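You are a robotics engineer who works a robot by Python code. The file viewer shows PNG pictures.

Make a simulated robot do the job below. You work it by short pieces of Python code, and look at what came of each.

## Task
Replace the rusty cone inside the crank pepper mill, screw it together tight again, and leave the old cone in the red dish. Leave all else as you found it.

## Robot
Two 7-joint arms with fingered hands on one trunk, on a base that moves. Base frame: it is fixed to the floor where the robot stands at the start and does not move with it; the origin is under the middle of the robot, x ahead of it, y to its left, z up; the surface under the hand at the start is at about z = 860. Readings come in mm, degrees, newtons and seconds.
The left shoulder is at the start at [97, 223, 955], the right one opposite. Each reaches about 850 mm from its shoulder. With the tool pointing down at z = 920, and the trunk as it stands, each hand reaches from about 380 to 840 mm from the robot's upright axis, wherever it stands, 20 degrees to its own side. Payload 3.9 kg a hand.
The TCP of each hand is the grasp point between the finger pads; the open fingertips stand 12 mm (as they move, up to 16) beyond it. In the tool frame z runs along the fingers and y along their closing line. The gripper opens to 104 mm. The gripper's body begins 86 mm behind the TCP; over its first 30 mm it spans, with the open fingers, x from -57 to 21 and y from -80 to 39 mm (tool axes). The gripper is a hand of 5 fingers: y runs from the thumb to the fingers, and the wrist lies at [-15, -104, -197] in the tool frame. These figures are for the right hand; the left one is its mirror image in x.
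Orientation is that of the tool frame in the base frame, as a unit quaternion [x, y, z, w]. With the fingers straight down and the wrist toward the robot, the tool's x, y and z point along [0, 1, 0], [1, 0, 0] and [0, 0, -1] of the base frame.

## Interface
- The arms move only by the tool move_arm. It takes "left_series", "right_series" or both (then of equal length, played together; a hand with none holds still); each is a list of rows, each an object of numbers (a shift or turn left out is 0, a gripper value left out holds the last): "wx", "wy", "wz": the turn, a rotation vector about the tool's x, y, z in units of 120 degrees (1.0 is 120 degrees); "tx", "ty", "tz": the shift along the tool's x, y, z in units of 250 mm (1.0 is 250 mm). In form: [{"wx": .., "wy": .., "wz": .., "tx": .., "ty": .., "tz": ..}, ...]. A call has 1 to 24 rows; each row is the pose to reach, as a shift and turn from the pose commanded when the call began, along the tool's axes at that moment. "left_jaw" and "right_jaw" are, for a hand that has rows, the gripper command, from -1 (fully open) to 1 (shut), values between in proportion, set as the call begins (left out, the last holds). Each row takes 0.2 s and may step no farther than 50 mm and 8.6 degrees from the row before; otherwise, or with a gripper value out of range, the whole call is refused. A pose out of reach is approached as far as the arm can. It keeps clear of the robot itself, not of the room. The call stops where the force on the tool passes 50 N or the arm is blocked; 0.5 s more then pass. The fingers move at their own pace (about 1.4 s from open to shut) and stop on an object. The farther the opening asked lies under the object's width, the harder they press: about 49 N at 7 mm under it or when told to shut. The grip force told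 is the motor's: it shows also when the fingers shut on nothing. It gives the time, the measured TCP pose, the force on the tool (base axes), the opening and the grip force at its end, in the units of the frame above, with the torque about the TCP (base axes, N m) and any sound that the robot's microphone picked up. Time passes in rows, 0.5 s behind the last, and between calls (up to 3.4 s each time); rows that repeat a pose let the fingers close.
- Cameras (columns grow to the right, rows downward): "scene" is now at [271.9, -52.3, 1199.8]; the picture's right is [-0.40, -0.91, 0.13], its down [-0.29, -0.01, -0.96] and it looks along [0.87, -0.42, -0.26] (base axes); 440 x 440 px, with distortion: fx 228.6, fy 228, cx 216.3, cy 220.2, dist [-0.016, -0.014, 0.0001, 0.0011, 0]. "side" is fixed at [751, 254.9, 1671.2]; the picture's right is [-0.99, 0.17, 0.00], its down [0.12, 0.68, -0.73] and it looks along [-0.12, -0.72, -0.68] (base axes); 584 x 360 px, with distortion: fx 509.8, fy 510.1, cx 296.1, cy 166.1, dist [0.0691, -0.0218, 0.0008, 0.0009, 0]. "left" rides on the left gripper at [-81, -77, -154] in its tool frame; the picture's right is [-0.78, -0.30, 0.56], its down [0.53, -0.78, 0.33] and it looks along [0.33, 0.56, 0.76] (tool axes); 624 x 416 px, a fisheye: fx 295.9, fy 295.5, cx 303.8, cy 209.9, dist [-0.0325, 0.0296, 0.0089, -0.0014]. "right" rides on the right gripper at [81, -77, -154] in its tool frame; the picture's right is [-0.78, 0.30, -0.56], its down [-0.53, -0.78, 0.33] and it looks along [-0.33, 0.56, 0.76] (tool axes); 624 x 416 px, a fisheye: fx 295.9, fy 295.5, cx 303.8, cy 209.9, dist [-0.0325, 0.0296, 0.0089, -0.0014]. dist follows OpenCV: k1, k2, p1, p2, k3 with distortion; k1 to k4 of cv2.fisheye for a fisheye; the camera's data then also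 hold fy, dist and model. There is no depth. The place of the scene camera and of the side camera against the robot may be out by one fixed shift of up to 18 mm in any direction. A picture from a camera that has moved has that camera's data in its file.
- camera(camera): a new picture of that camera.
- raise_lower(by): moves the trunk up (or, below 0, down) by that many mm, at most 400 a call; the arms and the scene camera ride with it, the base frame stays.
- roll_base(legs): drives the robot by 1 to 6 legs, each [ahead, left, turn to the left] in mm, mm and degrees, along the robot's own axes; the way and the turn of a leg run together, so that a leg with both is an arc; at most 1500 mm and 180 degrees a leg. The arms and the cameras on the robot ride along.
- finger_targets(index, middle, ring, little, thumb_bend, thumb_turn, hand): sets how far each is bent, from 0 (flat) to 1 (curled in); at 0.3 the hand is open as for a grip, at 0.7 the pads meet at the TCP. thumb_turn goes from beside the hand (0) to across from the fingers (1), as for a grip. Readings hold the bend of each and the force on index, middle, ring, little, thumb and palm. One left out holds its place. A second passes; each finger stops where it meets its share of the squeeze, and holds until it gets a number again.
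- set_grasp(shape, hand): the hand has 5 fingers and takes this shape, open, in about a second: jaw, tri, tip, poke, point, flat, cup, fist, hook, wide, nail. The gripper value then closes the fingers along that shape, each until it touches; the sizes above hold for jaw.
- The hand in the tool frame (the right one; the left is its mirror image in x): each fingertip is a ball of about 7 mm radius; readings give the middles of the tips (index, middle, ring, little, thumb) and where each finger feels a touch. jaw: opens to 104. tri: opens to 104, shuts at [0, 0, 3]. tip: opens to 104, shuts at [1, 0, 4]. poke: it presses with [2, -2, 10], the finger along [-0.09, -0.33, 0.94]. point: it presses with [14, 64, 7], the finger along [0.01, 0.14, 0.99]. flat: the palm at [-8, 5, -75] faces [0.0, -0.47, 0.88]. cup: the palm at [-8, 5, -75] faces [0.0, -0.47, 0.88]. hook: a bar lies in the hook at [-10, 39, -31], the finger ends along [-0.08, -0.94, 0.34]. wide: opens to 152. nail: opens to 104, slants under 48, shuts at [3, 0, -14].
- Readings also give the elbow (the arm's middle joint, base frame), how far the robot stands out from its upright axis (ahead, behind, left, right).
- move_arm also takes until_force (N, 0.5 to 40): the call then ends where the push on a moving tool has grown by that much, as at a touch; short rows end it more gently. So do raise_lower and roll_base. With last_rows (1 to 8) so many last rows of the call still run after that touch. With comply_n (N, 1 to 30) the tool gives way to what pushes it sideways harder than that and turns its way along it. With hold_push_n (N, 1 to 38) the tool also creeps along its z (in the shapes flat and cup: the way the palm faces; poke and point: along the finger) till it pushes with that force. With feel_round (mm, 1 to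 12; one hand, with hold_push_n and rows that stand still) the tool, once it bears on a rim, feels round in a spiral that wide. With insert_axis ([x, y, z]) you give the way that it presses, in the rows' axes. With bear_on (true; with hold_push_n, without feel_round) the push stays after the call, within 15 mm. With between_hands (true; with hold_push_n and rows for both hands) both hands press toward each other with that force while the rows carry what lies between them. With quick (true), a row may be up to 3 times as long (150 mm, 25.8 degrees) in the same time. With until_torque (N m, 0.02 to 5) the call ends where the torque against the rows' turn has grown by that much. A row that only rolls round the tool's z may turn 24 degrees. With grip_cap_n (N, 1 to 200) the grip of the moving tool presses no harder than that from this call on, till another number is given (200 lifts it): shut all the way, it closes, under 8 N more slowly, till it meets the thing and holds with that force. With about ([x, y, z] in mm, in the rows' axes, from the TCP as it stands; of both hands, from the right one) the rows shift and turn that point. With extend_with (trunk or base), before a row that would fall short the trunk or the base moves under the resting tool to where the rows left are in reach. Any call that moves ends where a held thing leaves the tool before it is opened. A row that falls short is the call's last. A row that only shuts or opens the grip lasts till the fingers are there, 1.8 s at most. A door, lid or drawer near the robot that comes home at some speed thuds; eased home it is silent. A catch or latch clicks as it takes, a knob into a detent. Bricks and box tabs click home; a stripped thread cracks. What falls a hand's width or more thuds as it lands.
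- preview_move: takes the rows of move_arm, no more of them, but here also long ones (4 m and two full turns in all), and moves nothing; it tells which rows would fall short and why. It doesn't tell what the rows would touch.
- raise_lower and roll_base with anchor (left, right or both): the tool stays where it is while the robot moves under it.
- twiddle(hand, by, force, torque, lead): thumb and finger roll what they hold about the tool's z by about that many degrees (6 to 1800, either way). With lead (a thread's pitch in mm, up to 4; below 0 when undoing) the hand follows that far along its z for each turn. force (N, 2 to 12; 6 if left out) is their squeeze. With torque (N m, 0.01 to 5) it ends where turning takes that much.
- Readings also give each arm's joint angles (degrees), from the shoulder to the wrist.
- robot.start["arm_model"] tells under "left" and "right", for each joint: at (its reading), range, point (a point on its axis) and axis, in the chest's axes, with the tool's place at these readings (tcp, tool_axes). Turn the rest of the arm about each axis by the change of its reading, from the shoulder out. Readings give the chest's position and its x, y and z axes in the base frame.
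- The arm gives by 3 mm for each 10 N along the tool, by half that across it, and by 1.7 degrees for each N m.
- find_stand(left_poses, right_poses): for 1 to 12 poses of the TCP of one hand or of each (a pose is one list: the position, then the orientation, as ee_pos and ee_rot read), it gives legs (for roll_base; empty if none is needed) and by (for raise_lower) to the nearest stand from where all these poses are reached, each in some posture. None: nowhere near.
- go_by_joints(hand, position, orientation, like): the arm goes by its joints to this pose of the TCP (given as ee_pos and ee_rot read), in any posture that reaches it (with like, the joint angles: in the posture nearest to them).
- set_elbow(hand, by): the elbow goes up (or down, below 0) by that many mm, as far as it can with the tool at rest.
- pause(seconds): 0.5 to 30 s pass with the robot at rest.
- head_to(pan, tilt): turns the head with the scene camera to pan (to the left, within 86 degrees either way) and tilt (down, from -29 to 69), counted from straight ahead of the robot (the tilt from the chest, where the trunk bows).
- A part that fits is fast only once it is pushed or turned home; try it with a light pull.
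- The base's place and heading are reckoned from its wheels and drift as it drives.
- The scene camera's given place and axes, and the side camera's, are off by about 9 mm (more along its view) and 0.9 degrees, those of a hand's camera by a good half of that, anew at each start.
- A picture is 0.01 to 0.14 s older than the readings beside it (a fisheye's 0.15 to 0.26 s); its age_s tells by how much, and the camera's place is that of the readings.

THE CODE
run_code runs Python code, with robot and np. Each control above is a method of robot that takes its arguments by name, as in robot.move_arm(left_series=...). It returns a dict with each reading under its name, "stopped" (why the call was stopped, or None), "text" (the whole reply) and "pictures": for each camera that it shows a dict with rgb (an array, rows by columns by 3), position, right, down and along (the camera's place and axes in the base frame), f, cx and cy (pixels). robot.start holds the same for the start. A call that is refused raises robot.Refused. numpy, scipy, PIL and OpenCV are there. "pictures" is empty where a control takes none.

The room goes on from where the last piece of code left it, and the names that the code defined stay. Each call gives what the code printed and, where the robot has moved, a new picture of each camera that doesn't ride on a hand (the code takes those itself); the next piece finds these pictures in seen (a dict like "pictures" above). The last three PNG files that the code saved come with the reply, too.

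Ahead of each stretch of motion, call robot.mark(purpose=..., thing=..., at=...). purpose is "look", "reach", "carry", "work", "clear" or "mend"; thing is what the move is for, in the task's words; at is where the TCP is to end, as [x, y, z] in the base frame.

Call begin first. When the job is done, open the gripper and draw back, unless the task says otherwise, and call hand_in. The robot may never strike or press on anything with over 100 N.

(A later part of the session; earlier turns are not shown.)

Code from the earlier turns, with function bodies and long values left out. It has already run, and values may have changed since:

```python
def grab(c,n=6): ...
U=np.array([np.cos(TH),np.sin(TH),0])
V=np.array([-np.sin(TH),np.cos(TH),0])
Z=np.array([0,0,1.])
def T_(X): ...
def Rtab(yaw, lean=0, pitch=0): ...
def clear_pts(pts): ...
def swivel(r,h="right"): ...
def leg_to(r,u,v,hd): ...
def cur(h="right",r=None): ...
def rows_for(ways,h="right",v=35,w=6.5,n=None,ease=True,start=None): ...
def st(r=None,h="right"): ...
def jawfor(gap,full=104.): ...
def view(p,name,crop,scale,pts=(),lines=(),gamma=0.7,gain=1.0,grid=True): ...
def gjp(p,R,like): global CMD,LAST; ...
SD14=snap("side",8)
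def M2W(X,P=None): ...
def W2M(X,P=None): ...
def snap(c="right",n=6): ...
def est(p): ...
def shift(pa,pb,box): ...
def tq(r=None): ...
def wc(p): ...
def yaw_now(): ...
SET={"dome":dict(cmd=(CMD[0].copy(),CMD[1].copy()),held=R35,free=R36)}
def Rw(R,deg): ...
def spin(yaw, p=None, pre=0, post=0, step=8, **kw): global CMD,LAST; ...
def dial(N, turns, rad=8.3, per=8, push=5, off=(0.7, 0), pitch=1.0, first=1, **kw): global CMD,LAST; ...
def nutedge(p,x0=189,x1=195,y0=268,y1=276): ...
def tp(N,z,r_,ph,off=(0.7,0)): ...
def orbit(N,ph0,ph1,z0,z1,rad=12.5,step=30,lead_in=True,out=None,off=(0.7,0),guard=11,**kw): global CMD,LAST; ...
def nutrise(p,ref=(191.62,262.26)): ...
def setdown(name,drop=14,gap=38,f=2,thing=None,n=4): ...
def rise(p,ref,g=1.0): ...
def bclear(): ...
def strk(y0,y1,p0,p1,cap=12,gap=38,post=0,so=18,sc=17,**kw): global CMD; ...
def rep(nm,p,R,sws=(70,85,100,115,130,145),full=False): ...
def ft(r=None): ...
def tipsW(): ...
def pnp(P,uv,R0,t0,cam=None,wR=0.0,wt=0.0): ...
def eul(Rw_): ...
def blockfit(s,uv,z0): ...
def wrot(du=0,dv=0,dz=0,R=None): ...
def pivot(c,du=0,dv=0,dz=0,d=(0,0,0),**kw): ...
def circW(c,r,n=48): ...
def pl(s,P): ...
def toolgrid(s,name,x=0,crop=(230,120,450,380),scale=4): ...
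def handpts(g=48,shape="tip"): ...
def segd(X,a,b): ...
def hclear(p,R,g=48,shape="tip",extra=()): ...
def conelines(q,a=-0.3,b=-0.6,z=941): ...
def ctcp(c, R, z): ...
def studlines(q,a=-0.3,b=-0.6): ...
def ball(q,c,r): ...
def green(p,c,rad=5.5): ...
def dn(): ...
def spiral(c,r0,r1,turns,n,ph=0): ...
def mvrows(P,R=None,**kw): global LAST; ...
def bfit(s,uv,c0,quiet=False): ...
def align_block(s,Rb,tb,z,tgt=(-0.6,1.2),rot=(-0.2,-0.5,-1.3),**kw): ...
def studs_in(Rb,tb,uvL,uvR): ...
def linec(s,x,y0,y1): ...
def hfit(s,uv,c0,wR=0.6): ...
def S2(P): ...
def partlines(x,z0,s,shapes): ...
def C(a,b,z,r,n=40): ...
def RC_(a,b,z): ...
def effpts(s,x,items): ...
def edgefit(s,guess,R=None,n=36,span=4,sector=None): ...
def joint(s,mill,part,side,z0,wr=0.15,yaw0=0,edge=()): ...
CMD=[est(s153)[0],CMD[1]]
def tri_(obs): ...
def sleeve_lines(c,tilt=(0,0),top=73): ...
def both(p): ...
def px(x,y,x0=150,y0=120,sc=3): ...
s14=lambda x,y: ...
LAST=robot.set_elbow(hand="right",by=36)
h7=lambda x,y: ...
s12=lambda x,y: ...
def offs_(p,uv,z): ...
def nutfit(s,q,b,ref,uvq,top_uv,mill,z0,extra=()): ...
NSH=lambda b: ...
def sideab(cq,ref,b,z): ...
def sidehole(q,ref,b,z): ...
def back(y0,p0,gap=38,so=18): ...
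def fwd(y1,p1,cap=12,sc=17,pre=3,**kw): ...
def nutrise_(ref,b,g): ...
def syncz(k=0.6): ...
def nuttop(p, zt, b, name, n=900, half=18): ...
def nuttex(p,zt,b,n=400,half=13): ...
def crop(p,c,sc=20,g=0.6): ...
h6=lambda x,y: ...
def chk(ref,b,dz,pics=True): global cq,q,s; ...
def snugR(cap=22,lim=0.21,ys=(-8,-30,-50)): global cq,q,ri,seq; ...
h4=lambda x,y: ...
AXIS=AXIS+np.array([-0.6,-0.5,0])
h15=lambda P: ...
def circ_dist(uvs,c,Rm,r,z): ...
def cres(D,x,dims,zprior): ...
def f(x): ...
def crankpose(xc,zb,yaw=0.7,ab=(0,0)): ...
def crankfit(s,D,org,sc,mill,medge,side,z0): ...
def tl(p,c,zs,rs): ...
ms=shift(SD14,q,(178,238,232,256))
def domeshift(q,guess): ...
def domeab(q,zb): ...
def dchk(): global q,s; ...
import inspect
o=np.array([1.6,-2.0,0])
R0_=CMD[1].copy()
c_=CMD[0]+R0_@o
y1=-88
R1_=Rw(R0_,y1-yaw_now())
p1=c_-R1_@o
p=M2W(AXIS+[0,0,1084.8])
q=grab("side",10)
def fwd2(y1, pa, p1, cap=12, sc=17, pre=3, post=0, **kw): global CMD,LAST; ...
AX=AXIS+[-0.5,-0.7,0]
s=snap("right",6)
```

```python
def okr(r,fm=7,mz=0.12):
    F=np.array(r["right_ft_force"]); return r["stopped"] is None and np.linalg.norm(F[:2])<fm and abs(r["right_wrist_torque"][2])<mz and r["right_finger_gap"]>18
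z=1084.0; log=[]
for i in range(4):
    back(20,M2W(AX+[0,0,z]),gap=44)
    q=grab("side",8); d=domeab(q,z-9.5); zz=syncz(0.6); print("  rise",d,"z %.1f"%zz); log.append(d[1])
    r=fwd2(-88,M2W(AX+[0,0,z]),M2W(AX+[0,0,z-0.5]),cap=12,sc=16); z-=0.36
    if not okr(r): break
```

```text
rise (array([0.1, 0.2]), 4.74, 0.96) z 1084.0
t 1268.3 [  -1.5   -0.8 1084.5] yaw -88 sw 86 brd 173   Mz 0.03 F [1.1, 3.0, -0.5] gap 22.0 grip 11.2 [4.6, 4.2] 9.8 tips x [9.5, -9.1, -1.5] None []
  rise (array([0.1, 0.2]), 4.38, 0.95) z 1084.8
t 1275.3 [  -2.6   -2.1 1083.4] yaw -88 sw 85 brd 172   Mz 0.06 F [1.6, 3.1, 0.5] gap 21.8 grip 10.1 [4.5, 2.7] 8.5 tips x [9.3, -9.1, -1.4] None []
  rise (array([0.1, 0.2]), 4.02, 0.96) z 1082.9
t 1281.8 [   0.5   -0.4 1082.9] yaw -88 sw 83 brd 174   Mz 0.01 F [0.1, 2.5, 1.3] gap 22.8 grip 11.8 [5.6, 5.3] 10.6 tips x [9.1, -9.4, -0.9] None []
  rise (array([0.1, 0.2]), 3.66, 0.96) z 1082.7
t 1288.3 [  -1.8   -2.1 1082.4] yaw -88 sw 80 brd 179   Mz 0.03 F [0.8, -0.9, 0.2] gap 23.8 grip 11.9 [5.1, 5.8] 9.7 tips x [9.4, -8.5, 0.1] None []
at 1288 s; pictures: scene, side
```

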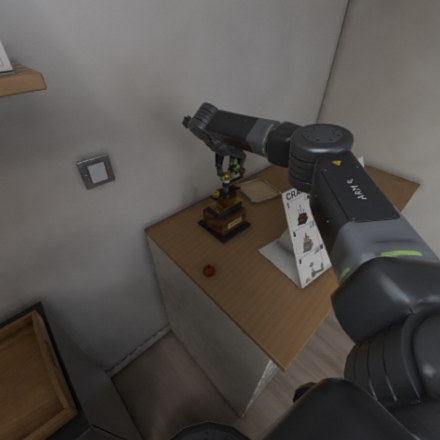

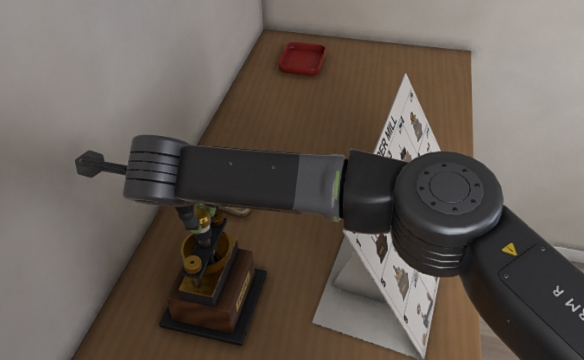

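```python
for i in range(9):
    back(20,M2W(AX+[0,0,z]),gap=44)
    q=grab("side",4); d=domeab(q,z-9.5); zz=syncz(0.6); print("  rise",d,"z %.1f"%zz); log.append(d[1])
    if d[1]<0.75: break
    r=fwd2(-88,M2W(AX+[0,0,z]),M2W(AX+[0,0,z-0.4]),cap=12,sc=16); z-=0.36
    if not okr(r) or bclear()<70: break
print(z)
```

```text
rise (array([0.1, 0.2]), 3.3, 0.97) z 1082.2
t 1295.1 [  -0.7   -1.2 1081.8] yaw -88 sw 81 brd 178   Mz 0.05 F [0.5, 0.6, -0.4] gap 22.2 grip 8.5 [5.2, 4.7] 8.3 tips x [9.4, -9.2, 0.3] None []
  rise (array([-0.1,  0.2]), 2.95, 0.96) z 1083.2
t 1302.0 [  -2.1   -2.8 1081.6] yaw -88 sw 79 brd 180   Mz 0.03 F [2.6, -3.1, 1.0] gap 20.0 grip 11.8 [8.2, 7.6] 11.4 tips x [8.5, -7.6, 0.5] None []
  rise (array([0.1, 0.2]), 2.59, 0.96) z 1079.6
t 1308.0 [  -1.9   -2.2 1081.7] yaw -88 sw 77 brd 183   Mz 0.06 F [-3.4, 2.4, 0.0] gap 22.3 grip 12.0 [5.6, 4.0] 11.1 tips x [9.2, -9.4, -1.9] None []
  rise (array([0.1, 0.2]), 2.23, 0.97) z 1082.9
t 1315.3 [   0.    -0.2 1081.6] yaw -88 sw 77 brd 183   Mz -0.01 F [-0.8, 0.1, 1.0] gap 20.9 grip 8.3 [5.7, 5.6] 10.7 tips x [9.1, -8.8, 0.4] None []
  rise (array([0. , 0.4]), 1.65, 0.97) z 1081.6
t 1322.0 [  -1.3   -2.1 1080.4] yaw -88 sw 73 brd 186   Mz 0.05 F [-0.9, 1.7, 0.3] gap 21.9 grip 11.5 [6.5, 4.7] 11.5 tips x [9.7, -9.5, -0.7] None []
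  rise (array([0. , 0.4]), 1.29, 0.97) z 1080.8
t 1328.8 [  -1.4   -1.1 1079.3] yaw -88 sw 73 brd 186   Mz 0.02 F [-0.2, 2.7, 0.1] gap 20.4 grip 12.3 [6.3, 5.0] 11.8 tips x [9.4, -9.6, -1.8] None []
  rise (array([0.1, 0.2]), 1.16, 0.96) z 1079.6
t 1335.5 [  -2.7   -0.7 1080.5] yaw -88 sw 71 brd 187   Mz 0.04 F [-1.4, 3.8, -0.2] gap 21.7 grip 12.2 [5.5, 3.1] 11.2 tips x [9.4, -9.3, -0.9] None []
  rise (array([0. , 0.4]), 0.58, 0.96) z 1079.5
1080.040000000001
at 1339 s; pictures: scene, side
```

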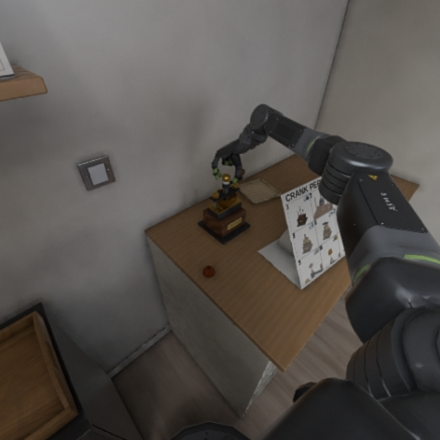

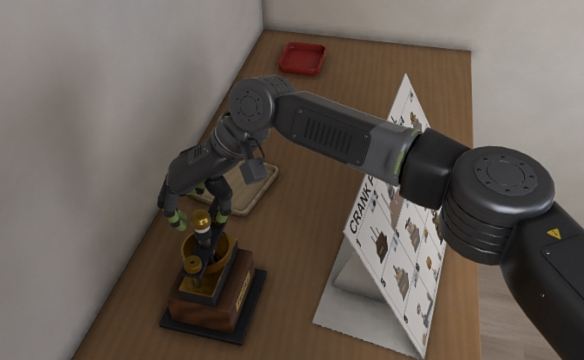

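```python
r=fwd2(-88,M2W(AX+[0,0,1079.8]),M2W(AX+[0,0,1079.5]),cap=16,sc=8.4,until_torque=0.14)
st()
s=snap("right",6); print(W2M(est(s)[0])); view(s,"a.png",(230,200,360,320),8,gamma=0.6)
```

```text
t 1344.0 [  -1.7   -2.7 1078.5] yaw -88 sw 75 brd 183   Mz 0.04 F [0.4, 0.4, -2.0] gap 19.0 grip 16.1 [8.8, 8.0] 15.0 tips x [9.7, -10.3, -1.5] None []
t 1344.0 stop: None | tcp [ 460.1 -240.9 1078.5] F [ 0.4  0.4 -2. ] M [-0.07, 0.0, 0.04] gap 19.0 grip 16.1 ff [8.8, 8.0, 0.1, 0.0, 15.0, 0.0]
   q [99.5, 40.0, -109.7, 50.7, 67.2, -85.2, 94.0] sw 75 board 183 elbow [ 134.3 -127.5 1303.8] chestz 1267.7
   >> right_touch: [[7.4, 12.5, 4.6], [-7.1, 11.6, 4.1], -, -, [-0.8, -15.0, 2.4]]
   >> right joints allow a turn about the tool's z of: [20.0, -120.0]
[  -1.8   -2.5 1078.8]
at 1344 s; pictures: scene, side, a.png
```

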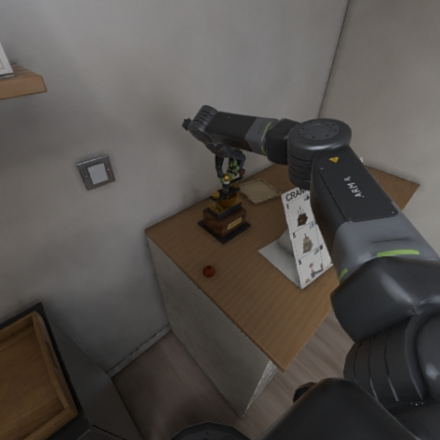

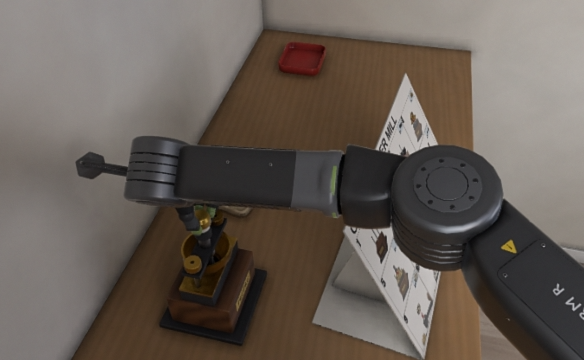

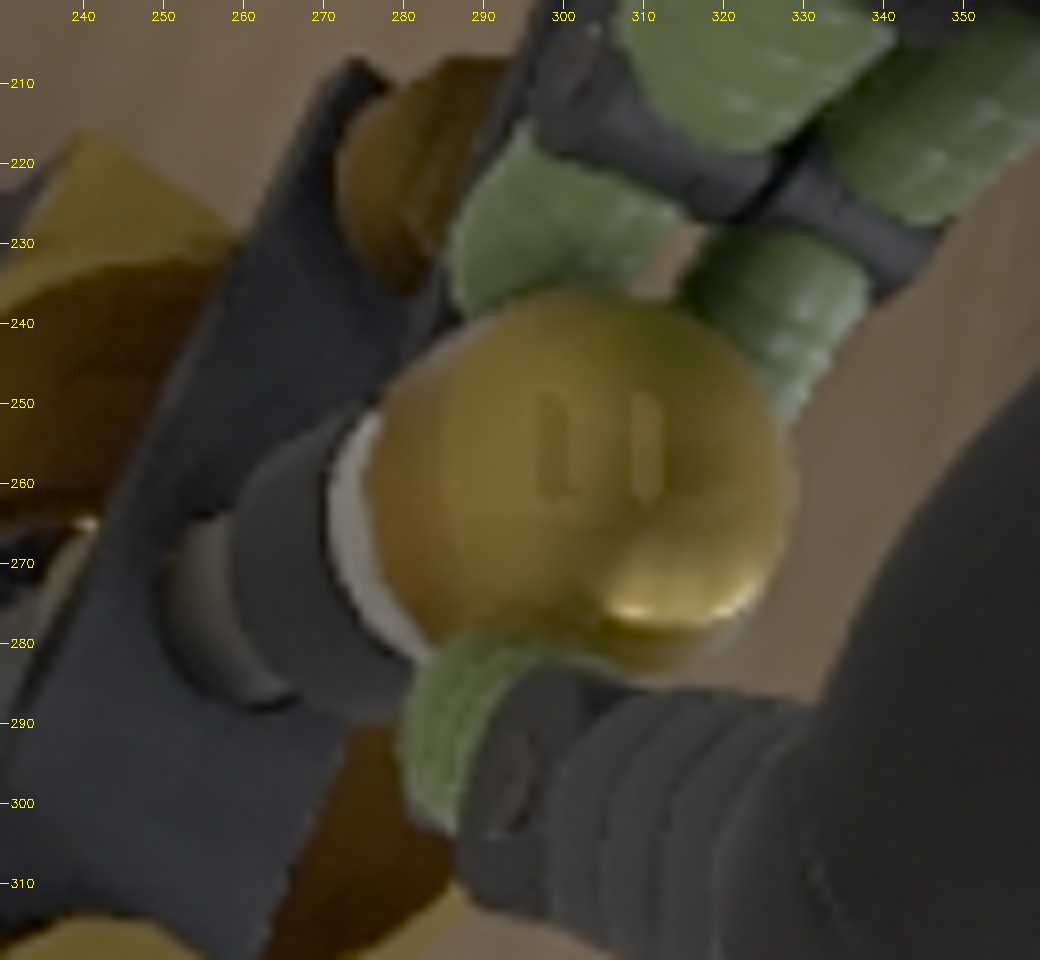

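```python
AX=AXIS+[-0.2,-0.3,0]
back(20,M2W(AX+[0,0,1079.7]),gap=44)
q=grab("side",10); d=domeab(q,1070); s=snap("right",6); print(d,W2M(est(s)[0]),W2M(CMD[0]))
view(s,"a.png",(230,200,360,320),8,gamma=0.6)
```

```text
(array([0.1, 0.2]), 0.27, 0.96) [  -1.6   -2.2 1080.2] [  -1.1   -1.7 1079.7]
at 1347 s; pictures: scene, side, a.png
```

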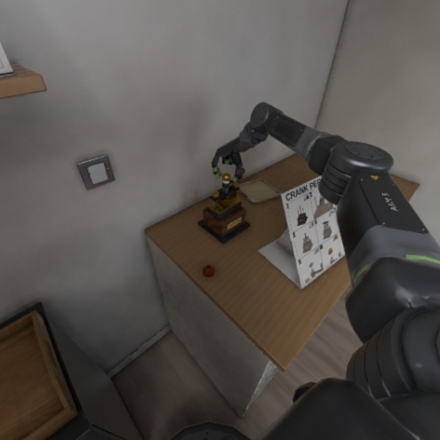

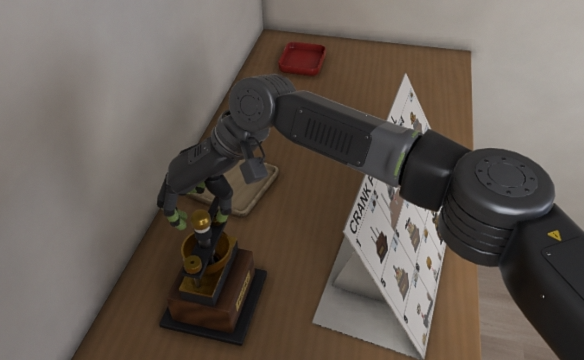

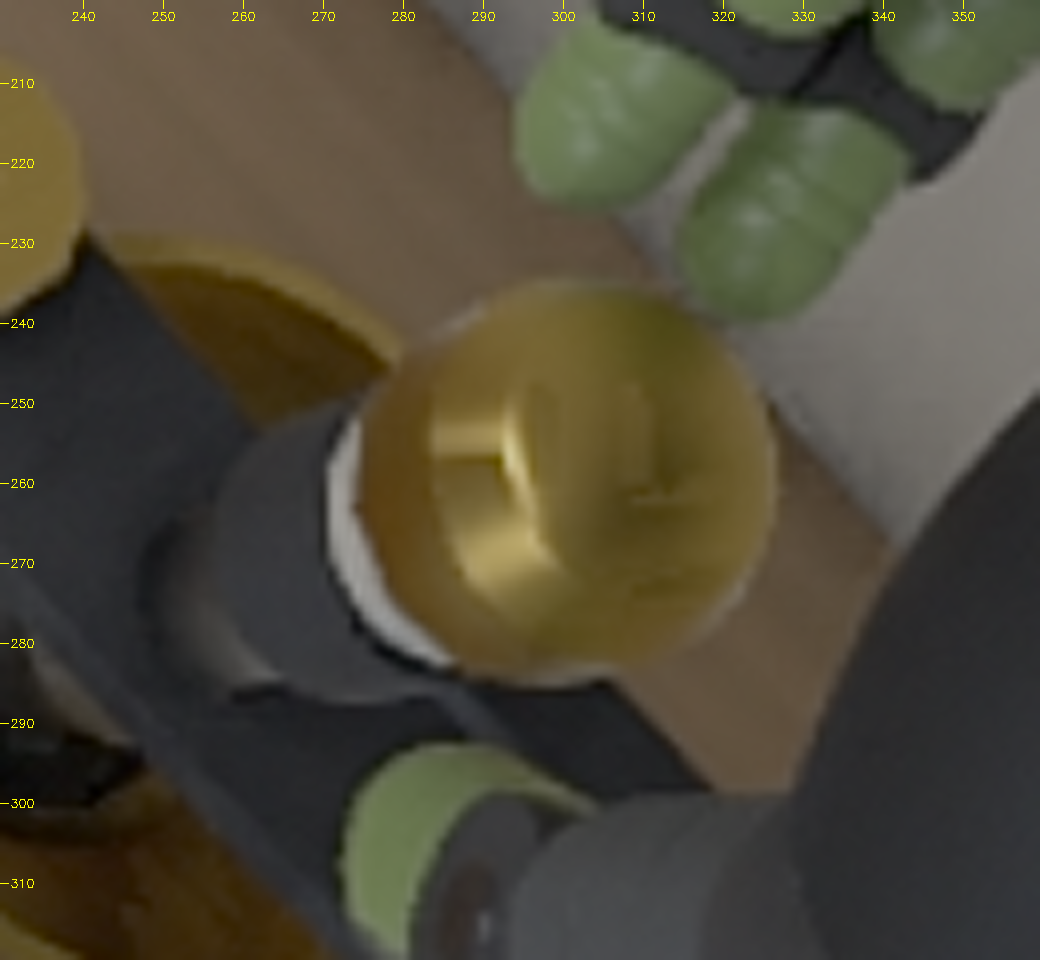

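```python
CMD[0]=CMD[0]+0.4*(est(s)[0]-CMD[0])
pa=M2W(AXIS+[0,0,1079.6])
r=fwd2(-88,pa,M2W(AXIS+[0,0,1079.4]),cap=20,sc=6,pre=4,until_torque=0.13)
st()
s=snap("right",6); print(W2M(est(s)[0])); view(s,"a.png",(230,200,360,320),8,gamma=0.6)
```

```text
t 1350.7 [  -2.5   -0.2 1079.9] yaw -4 sw 85 brd 146   Mz 0.18 F [-2.3, 1.2, 2.7] gap 20.4 grip 20.1 [11.8, 8.2] 18.7 tips x [8.8, -9.4, -1.6] stopped in row 9 (right hand): the torque grew by the amount asked; the commanded pose is now the measured one []
t 1350.7 stop: stopped in row 9 (right hand): the torque grew by the amount asked; the commanded pose is now the measured one | tcp [ 459.2 -238.4 1079.9] F [-2.3  1.2  2.7] M [0.01, -0.08, 0.18] gap 20.4 grip 20.1 ff [11.8, 8.2, 0.0, 0.1, 18.7, 0.0]
   q [96.2, 58.6, -99.3, 59.3, 96.5, -50.6, -2.4] sw 85 board 146 elbow [  55.2 -197.  1285.4] chestz 1268.0
   >> right_touch: [[7.7, 11.9, 4.6], [-7.4, 14.0, 3.9], -, -, [-2.3, -13.8, 3.0]]
   >> right joints allow a turn about the tool's z of: [100.0, -30.0]
   >> stopped in row 9 (right hand): the torque grew by the amount asked; the commanded pose is now the measured one
[  -2.4   -0.1 1080.9]
at 1351 s; pictures: scene, side, a.png
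```

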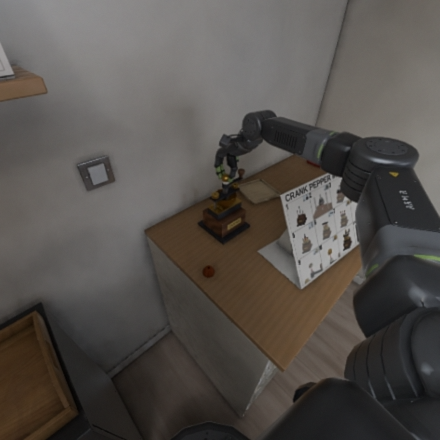

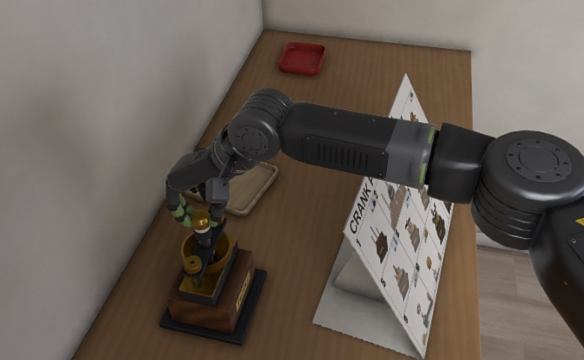

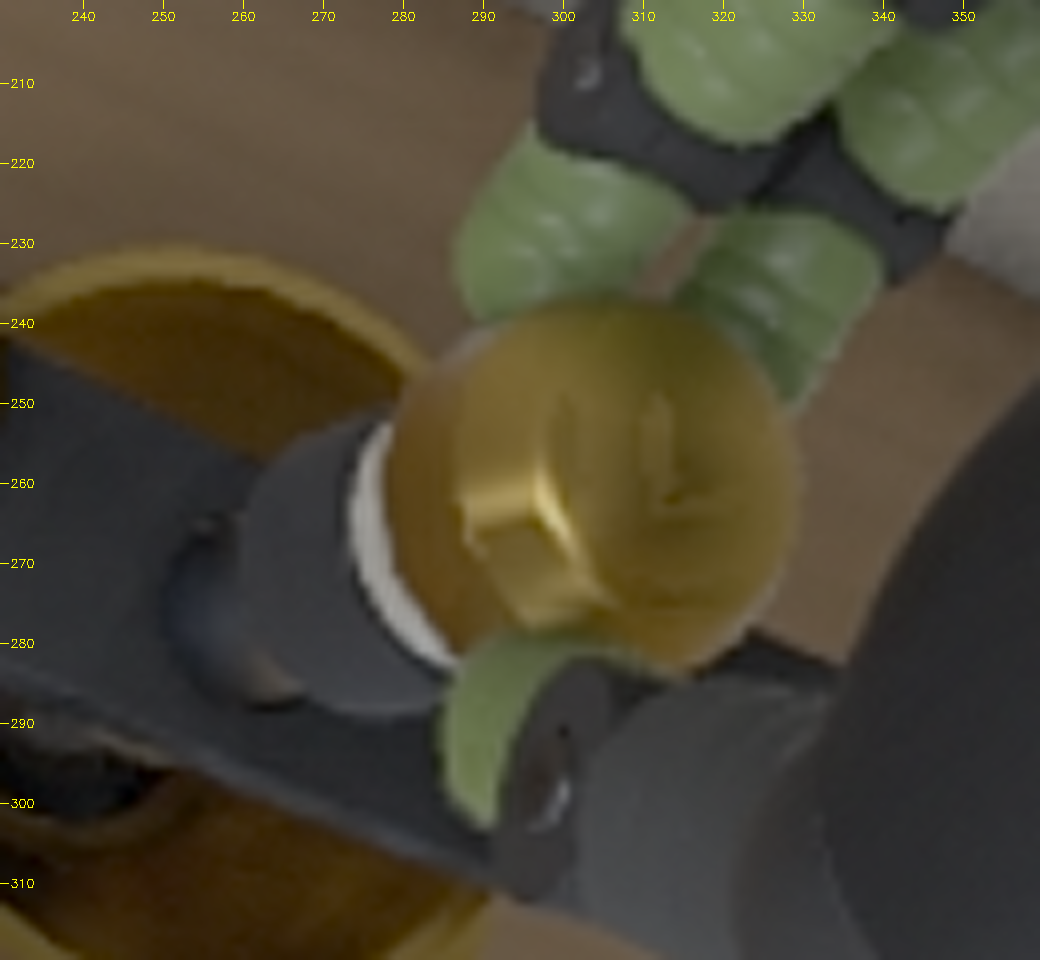

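```python
def mz():
    return float(LAST["right_wrist_torque"][2])
CMD[0]=M2W([-2.2,-0.4,1080.2])
for i in range(4):
    r=spin(yaw_now()-3,pre=0,post=1,step=3,right_jaw=1.,grip_cap_n=24); print("yaw %.1f"%yaw_now(),W2M(cur()[0]),end=""); tq()
    F=np.array(r["right_ft_force"])
    if mz()>=0.25 or np.linalg.norm(F[:2])>5 or r["stopped"] or r["right_finger_gap"]<16: break
s=snap("right",6); print(W2M(est(s)[0]),LAST["right_touch"] if "right_touch" in LAST else None); view(s,"a.png",(230,200,360,320),8,gamma=0.6)
```

```text
yaw -7.0 [  -2.3    0.1 1079.8]   Mz 0.18 F [-1.4, 1.2, 0.8] gap 20.7 grip 24.3 [12.6, 10.1] 21.5 tips x [10.1, -9.0, -1.4] None []
yaw -10.0 [  -0.7   -0.5 1080.3]   Mz 0.24 F [-0.3, 2.2, 2.0] gap 21.0 grip 24.3 [14.4, 10.8] 21.5 tips x [9.3, -9.8, 1.0] None []
yaw -13.0 [  -0.9   -0.3 1080.3]   Mz 0.23 F [1.9, 2.4, 2.8] gap 20.9 grip 24.2 [15.2, 11.4] 21.3 tips x [9.3, -8.4, 1.0] None []
yaw -16.0 [  -0.8   -0.2 1080.3]   Mz 0.29 F [0.6, 3.3, 3.2] gap 20.9 grip 24.0 [14.9, 11.6] 22.2 tips x [9.3, -8.4, 0.3] None []
[  -1.1    0.9 1080. ] [[6.0, 12.1, 2.8], [-7.6, 14.4, 2.7], None, None, [1.0, -14.2, 2.1]]
at 1354 s; pictures: scene, side, a.png
```

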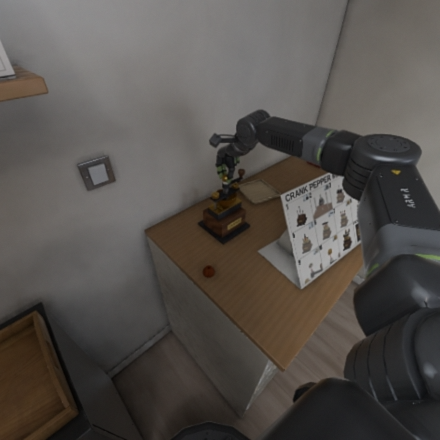

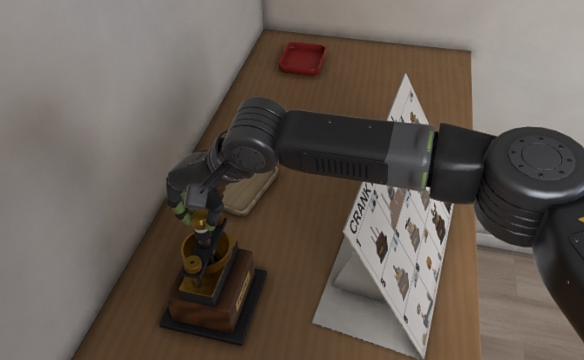

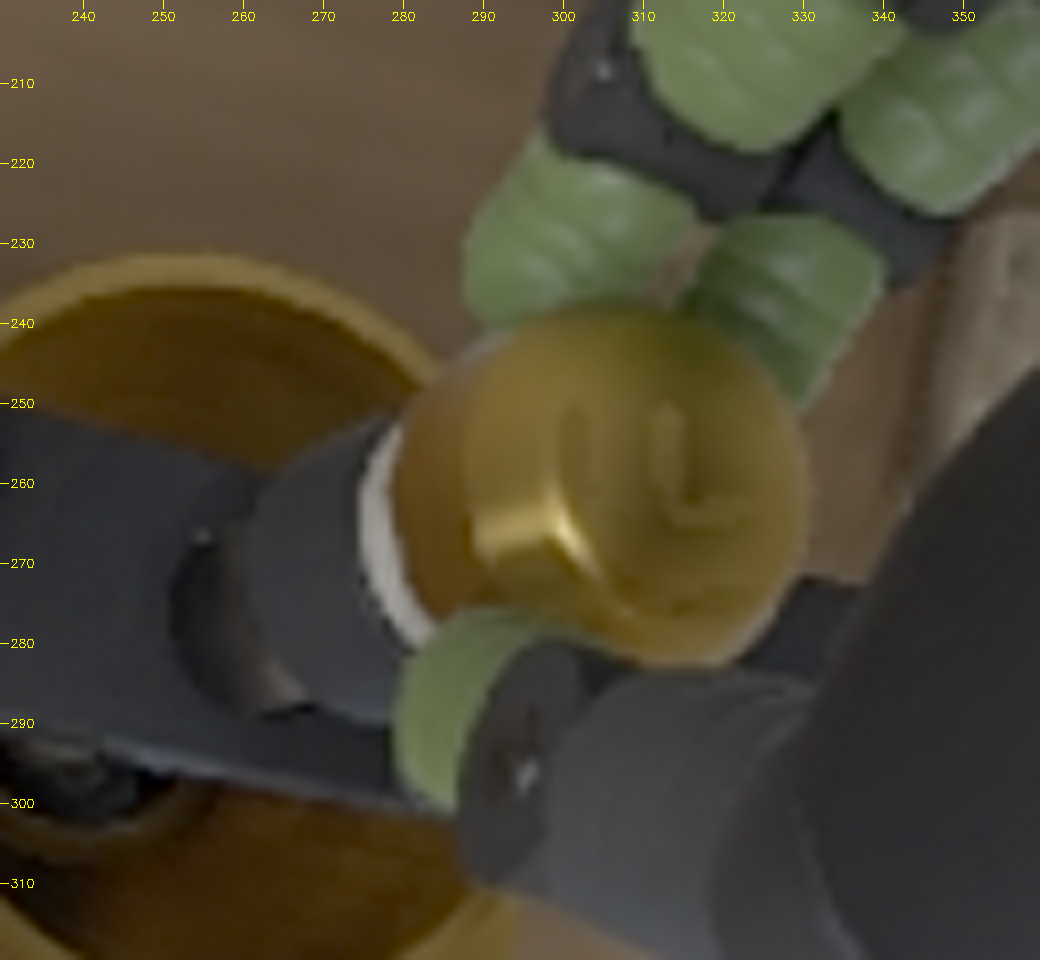

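```python
import types
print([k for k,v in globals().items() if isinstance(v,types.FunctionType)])
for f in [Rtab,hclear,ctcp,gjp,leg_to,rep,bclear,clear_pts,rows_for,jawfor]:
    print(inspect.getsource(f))
print(SET["old cone"]["cmd"][0], T_(SET["old cone"]["cmd"][0]))
```

```text
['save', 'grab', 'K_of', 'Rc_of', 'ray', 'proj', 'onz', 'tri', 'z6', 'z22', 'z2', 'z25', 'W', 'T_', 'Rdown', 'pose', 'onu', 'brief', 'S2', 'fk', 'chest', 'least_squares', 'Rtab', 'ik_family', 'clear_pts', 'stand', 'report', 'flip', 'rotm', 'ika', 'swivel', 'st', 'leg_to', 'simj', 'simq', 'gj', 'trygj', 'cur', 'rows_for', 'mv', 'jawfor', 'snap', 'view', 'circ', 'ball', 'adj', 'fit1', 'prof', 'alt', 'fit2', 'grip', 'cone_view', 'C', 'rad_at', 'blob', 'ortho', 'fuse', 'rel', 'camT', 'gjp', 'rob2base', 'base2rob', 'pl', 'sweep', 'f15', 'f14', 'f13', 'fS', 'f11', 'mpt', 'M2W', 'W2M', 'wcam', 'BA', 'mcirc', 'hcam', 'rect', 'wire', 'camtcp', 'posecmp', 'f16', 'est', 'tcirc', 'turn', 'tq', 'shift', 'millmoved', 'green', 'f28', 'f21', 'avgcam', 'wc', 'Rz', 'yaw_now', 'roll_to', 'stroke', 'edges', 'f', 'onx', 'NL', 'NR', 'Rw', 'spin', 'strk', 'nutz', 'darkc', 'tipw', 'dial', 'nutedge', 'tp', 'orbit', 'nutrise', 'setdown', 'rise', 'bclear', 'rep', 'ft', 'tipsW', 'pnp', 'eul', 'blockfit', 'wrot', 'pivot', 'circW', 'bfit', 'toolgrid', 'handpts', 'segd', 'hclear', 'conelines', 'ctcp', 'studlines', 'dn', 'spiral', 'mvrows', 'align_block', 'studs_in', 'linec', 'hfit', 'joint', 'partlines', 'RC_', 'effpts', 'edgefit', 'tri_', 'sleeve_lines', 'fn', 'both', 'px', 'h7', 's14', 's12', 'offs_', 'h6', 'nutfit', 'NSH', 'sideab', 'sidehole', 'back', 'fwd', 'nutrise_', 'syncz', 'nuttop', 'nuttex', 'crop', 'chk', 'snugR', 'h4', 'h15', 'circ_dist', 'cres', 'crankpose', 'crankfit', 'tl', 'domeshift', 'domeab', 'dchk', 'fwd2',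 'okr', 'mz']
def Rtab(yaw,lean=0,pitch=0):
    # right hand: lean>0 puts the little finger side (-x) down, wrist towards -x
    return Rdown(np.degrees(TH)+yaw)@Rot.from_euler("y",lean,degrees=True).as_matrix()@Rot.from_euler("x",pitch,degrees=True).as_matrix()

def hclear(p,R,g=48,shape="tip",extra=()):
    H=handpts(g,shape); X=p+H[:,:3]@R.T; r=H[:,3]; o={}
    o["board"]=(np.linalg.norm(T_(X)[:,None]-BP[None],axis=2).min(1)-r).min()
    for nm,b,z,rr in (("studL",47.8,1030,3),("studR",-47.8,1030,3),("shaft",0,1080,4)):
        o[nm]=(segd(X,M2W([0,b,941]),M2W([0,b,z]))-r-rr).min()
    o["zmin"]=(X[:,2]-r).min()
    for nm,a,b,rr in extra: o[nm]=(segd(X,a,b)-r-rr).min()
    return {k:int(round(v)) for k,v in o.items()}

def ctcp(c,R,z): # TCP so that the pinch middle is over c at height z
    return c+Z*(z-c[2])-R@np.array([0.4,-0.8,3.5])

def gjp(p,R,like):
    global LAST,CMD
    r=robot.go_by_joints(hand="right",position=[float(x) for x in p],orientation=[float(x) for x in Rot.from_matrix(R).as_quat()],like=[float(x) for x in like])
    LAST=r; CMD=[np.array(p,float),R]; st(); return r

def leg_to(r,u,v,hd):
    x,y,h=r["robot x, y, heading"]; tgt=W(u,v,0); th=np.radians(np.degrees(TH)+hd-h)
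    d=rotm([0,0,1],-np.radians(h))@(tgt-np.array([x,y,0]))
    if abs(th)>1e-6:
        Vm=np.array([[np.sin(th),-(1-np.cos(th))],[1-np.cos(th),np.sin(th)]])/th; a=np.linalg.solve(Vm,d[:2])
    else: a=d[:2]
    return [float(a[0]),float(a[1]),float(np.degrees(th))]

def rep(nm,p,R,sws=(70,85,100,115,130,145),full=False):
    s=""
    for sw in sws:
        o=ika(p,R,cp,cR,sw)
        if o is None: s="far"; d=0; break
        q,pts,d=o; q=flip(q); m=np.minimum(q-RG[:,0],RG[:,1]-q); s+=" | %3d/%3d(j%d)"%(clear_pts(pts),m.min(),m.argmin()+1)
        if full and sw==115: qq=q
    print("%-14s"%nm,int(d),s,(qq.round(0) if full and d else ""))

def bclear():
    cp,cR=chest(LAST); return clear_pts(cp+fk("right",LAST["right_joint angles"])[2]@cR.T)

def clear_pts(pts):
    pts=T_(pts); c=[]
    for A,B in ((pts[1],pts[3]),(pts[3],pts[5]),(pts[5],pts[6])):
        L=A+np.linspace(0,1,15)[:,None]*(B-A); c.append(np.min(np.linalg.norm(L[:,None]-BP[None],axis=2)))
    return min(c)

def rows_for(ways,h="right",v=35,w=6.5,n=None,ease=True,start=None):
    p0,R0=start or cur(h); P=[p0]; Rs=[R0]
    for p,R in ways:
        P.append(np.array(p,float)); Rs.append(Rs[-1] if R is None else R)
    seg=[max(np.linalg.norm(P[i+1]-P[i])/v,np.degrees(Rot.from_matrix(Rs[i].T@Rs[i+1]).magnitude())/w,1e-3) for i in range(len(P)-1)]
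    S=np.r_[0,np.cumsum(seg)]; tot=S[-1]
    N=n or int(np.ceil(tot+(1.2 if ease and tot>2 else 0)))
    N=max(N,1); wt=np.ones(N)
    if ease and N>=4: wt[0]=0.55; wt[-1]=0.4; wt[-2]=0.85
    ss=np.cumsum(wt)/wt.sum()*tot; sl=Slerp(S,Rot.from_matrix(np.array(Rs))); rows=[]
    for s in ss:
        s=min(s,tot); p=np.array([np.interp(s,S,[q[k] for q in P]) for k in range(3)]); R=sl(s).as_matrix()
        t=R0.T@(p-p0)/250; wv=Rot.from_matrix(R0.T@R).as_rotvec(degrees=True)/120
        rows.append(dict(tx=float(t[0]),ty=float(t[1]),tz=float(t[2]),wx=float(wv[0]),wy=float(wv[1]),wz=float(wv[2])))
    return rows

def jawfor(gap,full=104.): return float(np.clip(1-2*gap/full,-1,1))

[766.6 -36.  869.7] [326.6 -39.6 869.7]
at 1354 s; pictures: none, as the robot has not moved
```

```python
robot.mark(purpose="clear",thing="dome nut",at=M2W([-5,15,1135]).tolist())
p=CMD[0].copy()
# open first (three still rows), then straight up
p0,R0=CMD; rows=[dict(tx=0.)]*3+rows_for([(p+Z*35,None),(M2W([-5,15,1135]),None)],"right",20,6.5,None,True,start=(p0,R0))
LAST=robot.move_arm(right_series=rows,right_jaw=jawfor(50)); CMD=[M2W([-5,15,1135]),R0]; st()
q=grab("side",12); print(domeab(q,1069.5))
view(q,"a.png",(150,170,290,350),6,gamma=0.6); view(SD14,"b.png",(150,170,290,350),6,gamma=0.6)
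s=snap("right",6); view(s,"c.png",(0,0,624,416),2,gamma=0.7)
```

```text
t 1357.8 stop: None | tcp [ 457.8 -224.8 1133.7] F [-0.1  0.1 -0.7] M [0.01, 0.01, 0.01] gap 50.3 grip 0.0 ff [0.0, 0.1, 0.0, 0.0, 0.1, 0.1]
   q [103.6, 59.1, -100.3, 67.0, 83.8, -58.2, 20.6] sw 88 board 189 elbow [  48.4 -195.7 1311.4] chestz 1268.9
   >> right joints allow a turn about the tool's z of: [90.0, -50.0]
(array([ 0.2, -0.1]), 0.22, 0.98)
at 1358 s; pictures: scene, side, a.png, b.png, c.png
```

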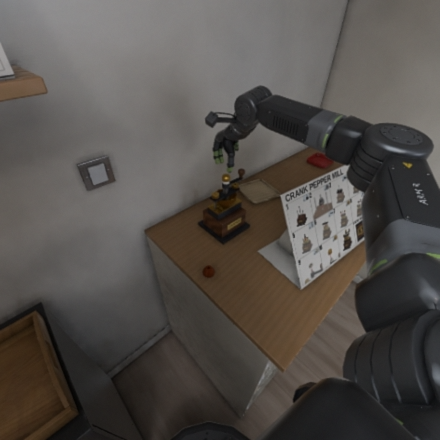

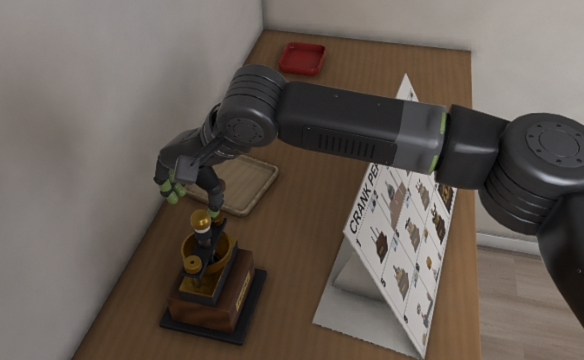

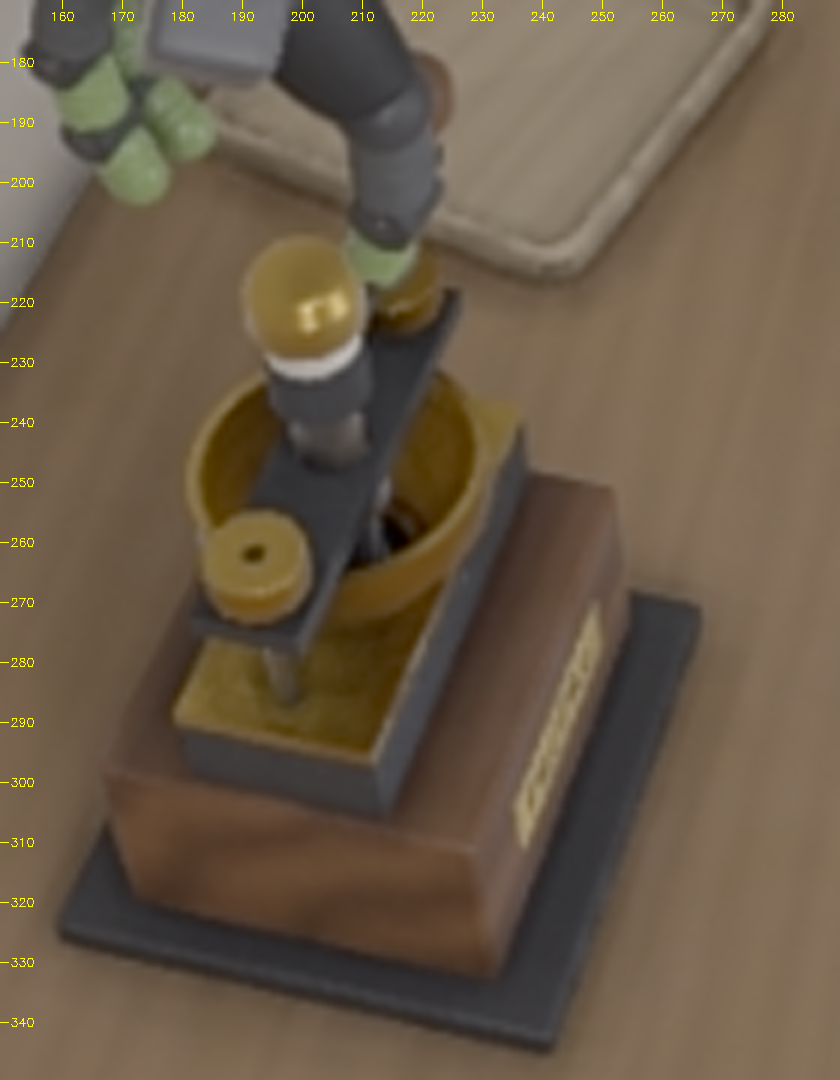

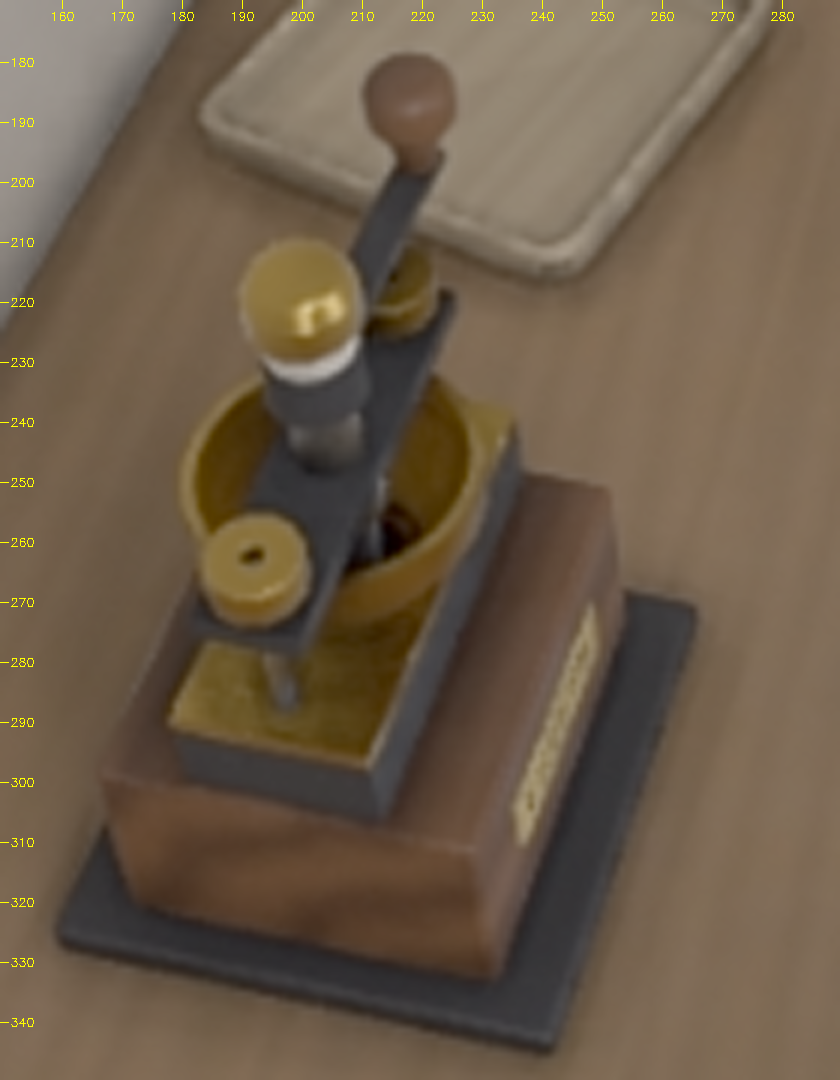

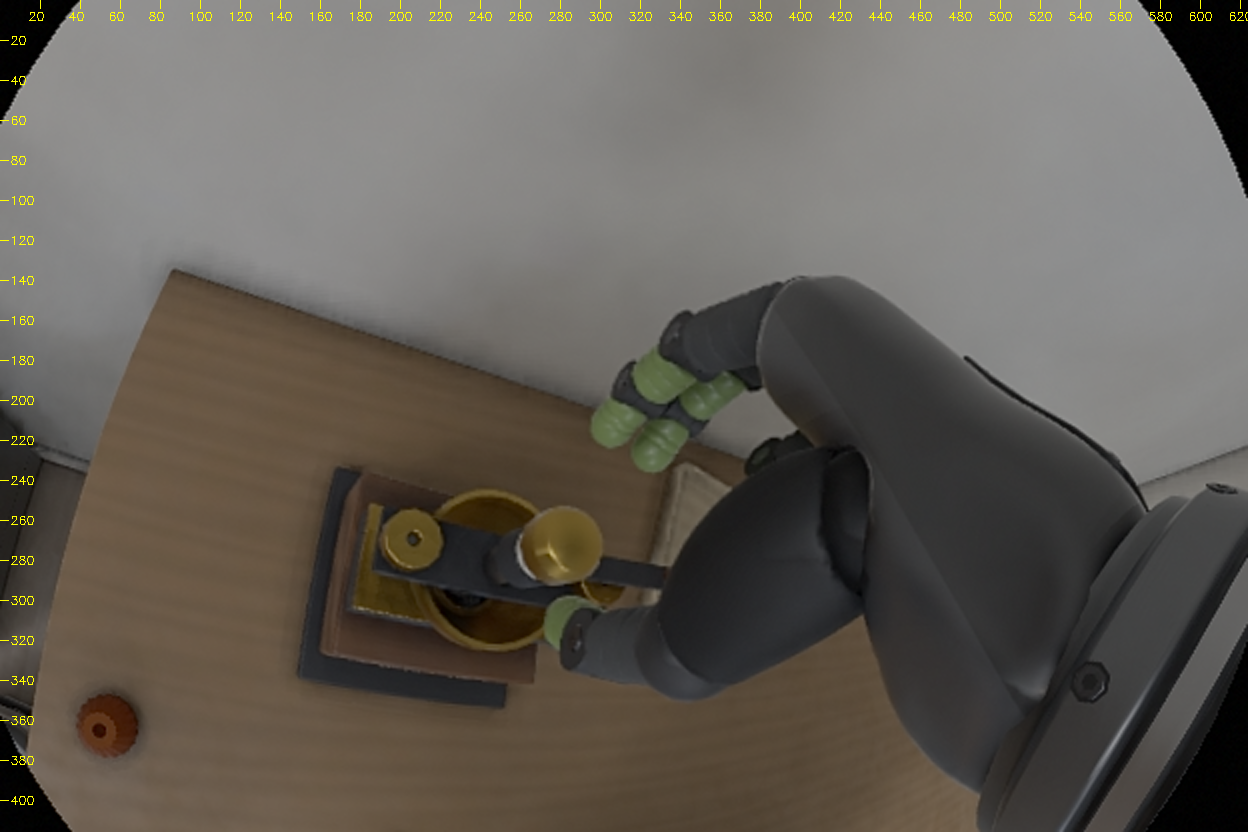

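```python
print(ms)
import cv2
q=grab("side",24)
def feat(p):
    a=p["rgb"].astype(np.float32); return a
def sub(pa,pb,box,sc=10,m=3):
    x0,y0,x1,y1=box; A=feat(pa); B=feat(pb)
    def up(I,b): 
        return cv2.resize(np.ascontiguousarray(I[b[1]:b[3],b[0]:b[2]]),None,fx=sc,fy=sc,interpolation=cv2.INTER_CUBIC)
    TA=up(A,(x0-m,y0-m,x1+m,y1+m))[m*sc:-m*sc,m*sc:-m*sc]; IB=up(B,(x0-m,y0-m,x1+m,y1+m))
    r=cv2.matchTemplate(IB,TA,cv2.TM_CCOEFF_NORMED); _,c,_,l=cv2.minMaxLoc(r); x,y=l
    fx=fy=0
    if 0<x<r.shape[1]-1 and 0<y<r.shape[0]-1:
        fx=0.5*(r[y,x-1]-r[y,x+1])/(r[y,x-1]-2*r[y,x]+r[y,x+1]); fy=0.5*(r[y-1,x]-r[y+1,x])/(r[y-1,x]-2*r[y,x]+r[y+1,x])
    return round((x+fx)/sc-m,2),round((y+fy)/sc-m,2),round(c,3)
for nm,b in dict(dometop=(188,206,205,218),washer=(191,226,211,238),hub=(192,234,212,243),sleeve=(196,240,213,251),nutL=(181,253,204,278),bridgeend=(180,270,204,281),hopperR=(212,255,232,275),block=(177,284,218,308),box=(165,296,235,335),plate=(155,315,250,348),label=(232,268,254,313)).items():
    print(nm,sub(SD14,q,b))
ez=S2(M2W(AXIS+[0,0,1091]))-S2(M2W(AXIS+[0,0,1090])); print(ez)
```

```text
([0.6399999856948853, -0.18000000715255737], 0.971)
dometop (np.float32(0.48), np.float32(-0.63), 0.956)
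washer (np.float32(0.39), np.float32(-0.44), 0.988)
hub (np.float32(0.3), np.float32(-0.52), 0.959)
sleeve (np.float32(0.34), np.float32(-0.13), 0.962)
nutL (np.float32(0.3), np.float32(-0.48), 0.982)
bridgeend (np.float32(0.22), np.float32(-0.51), 0.972)
hopperR (np.float32(0.65), np.float32(-0.55), 0.98)
block (np.float32(0.62), np.float32(-0.64), 0.974)
box (np.float32(0.36), np.float32(-0.61), 0.992)
plate (np.float32(0.22), np.float32(-0.52), 0.996)
label (np.float32(0.17), np.float32(0.36), 0.985)
[-0.1 -0.4]
at 1358 s; pictures: none, as the robot has not moved
```

```python
for nm,b in dict(tray=(225,195,275,222),dish=(275,38,330,78),board=(310,300,345,335),plateL=(155,315,175,335),plateR=(232,330,250,350),plateRR=(252,262,272,282),boxTR=(240,244,258,260),domein=(193,213,208,227),dometopL=(188,207,203,220),washerL=(190,226,200,238),nutL=(181,253,204,278)).items():
    try: e=shift(SD14,q,b)
    except Exception as ex: e=None
    print(nm,[float(x) for x in sub(SD14,q,b)],e)
print(domeshift(q,[0.5,-0.3]))
view(q,"a.png",(184,204,224,248),24,gamma=0.6); view(SD14,"b.png",(184,204,224,248),24,gamma=0.6)
```

```text
tray [0.07999999821186066, -0.03999999910593033, 0.996] ([0.10000000149011612, -0.05000000074505806], 0.995)
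dish [0.03999999910593033, -0.019999999552965164, 0.984] ([0.029999999329447746, -0.009999999776482582], 0.991)
board [0.019999999552965164, 0.07000000029802322, 0.998] ([0.029999999329447746, 0.10999999940395355], 0.997)
plateL [0.25, -0.9300000071525574, 0.997] ([0.33000001311302185, -0.8999999761581421], 0.991)
plateR [-0.009999999776482582, -0.23999999463558197, 0.997] ([-0.03999999910593033, -0.3199999928474426], 0.985)
plateRR [0.6200000047683716, -0.029999999329447746, 0.997] ([0.5699999928474426, 0.009999999776482582], 0.996)
boxTR [0.699999988079071, -0.05999999865889549, 0.998] ([0.09000000357627869, -0.10999999940395355], 0.914)
domein [0.5400000214576721, -0.23999999463558197, 0.955] ([0.4699999988079071, -0.2199999988079071], 0.896)
dometopL [0.38999998569488525, -0.41999998688697815, 0.932] ([0.4300000071525574, -0.7200000286102295], 0.866)
washerL [0.30000001192092896, -0.46000000834465027, 0.982] ([0.33000001311302185, -0.4099999964237213], 0.906)
nutL [0.30000001192092896, -0.47999998927116394, 0.982] ([0.3199999928474426, -0.5099999904632568], 0.965)
(array([ 0.6, -0.3]), np.float32(0.9838592))
at 1358 s; pictures: a.png, b.png
```

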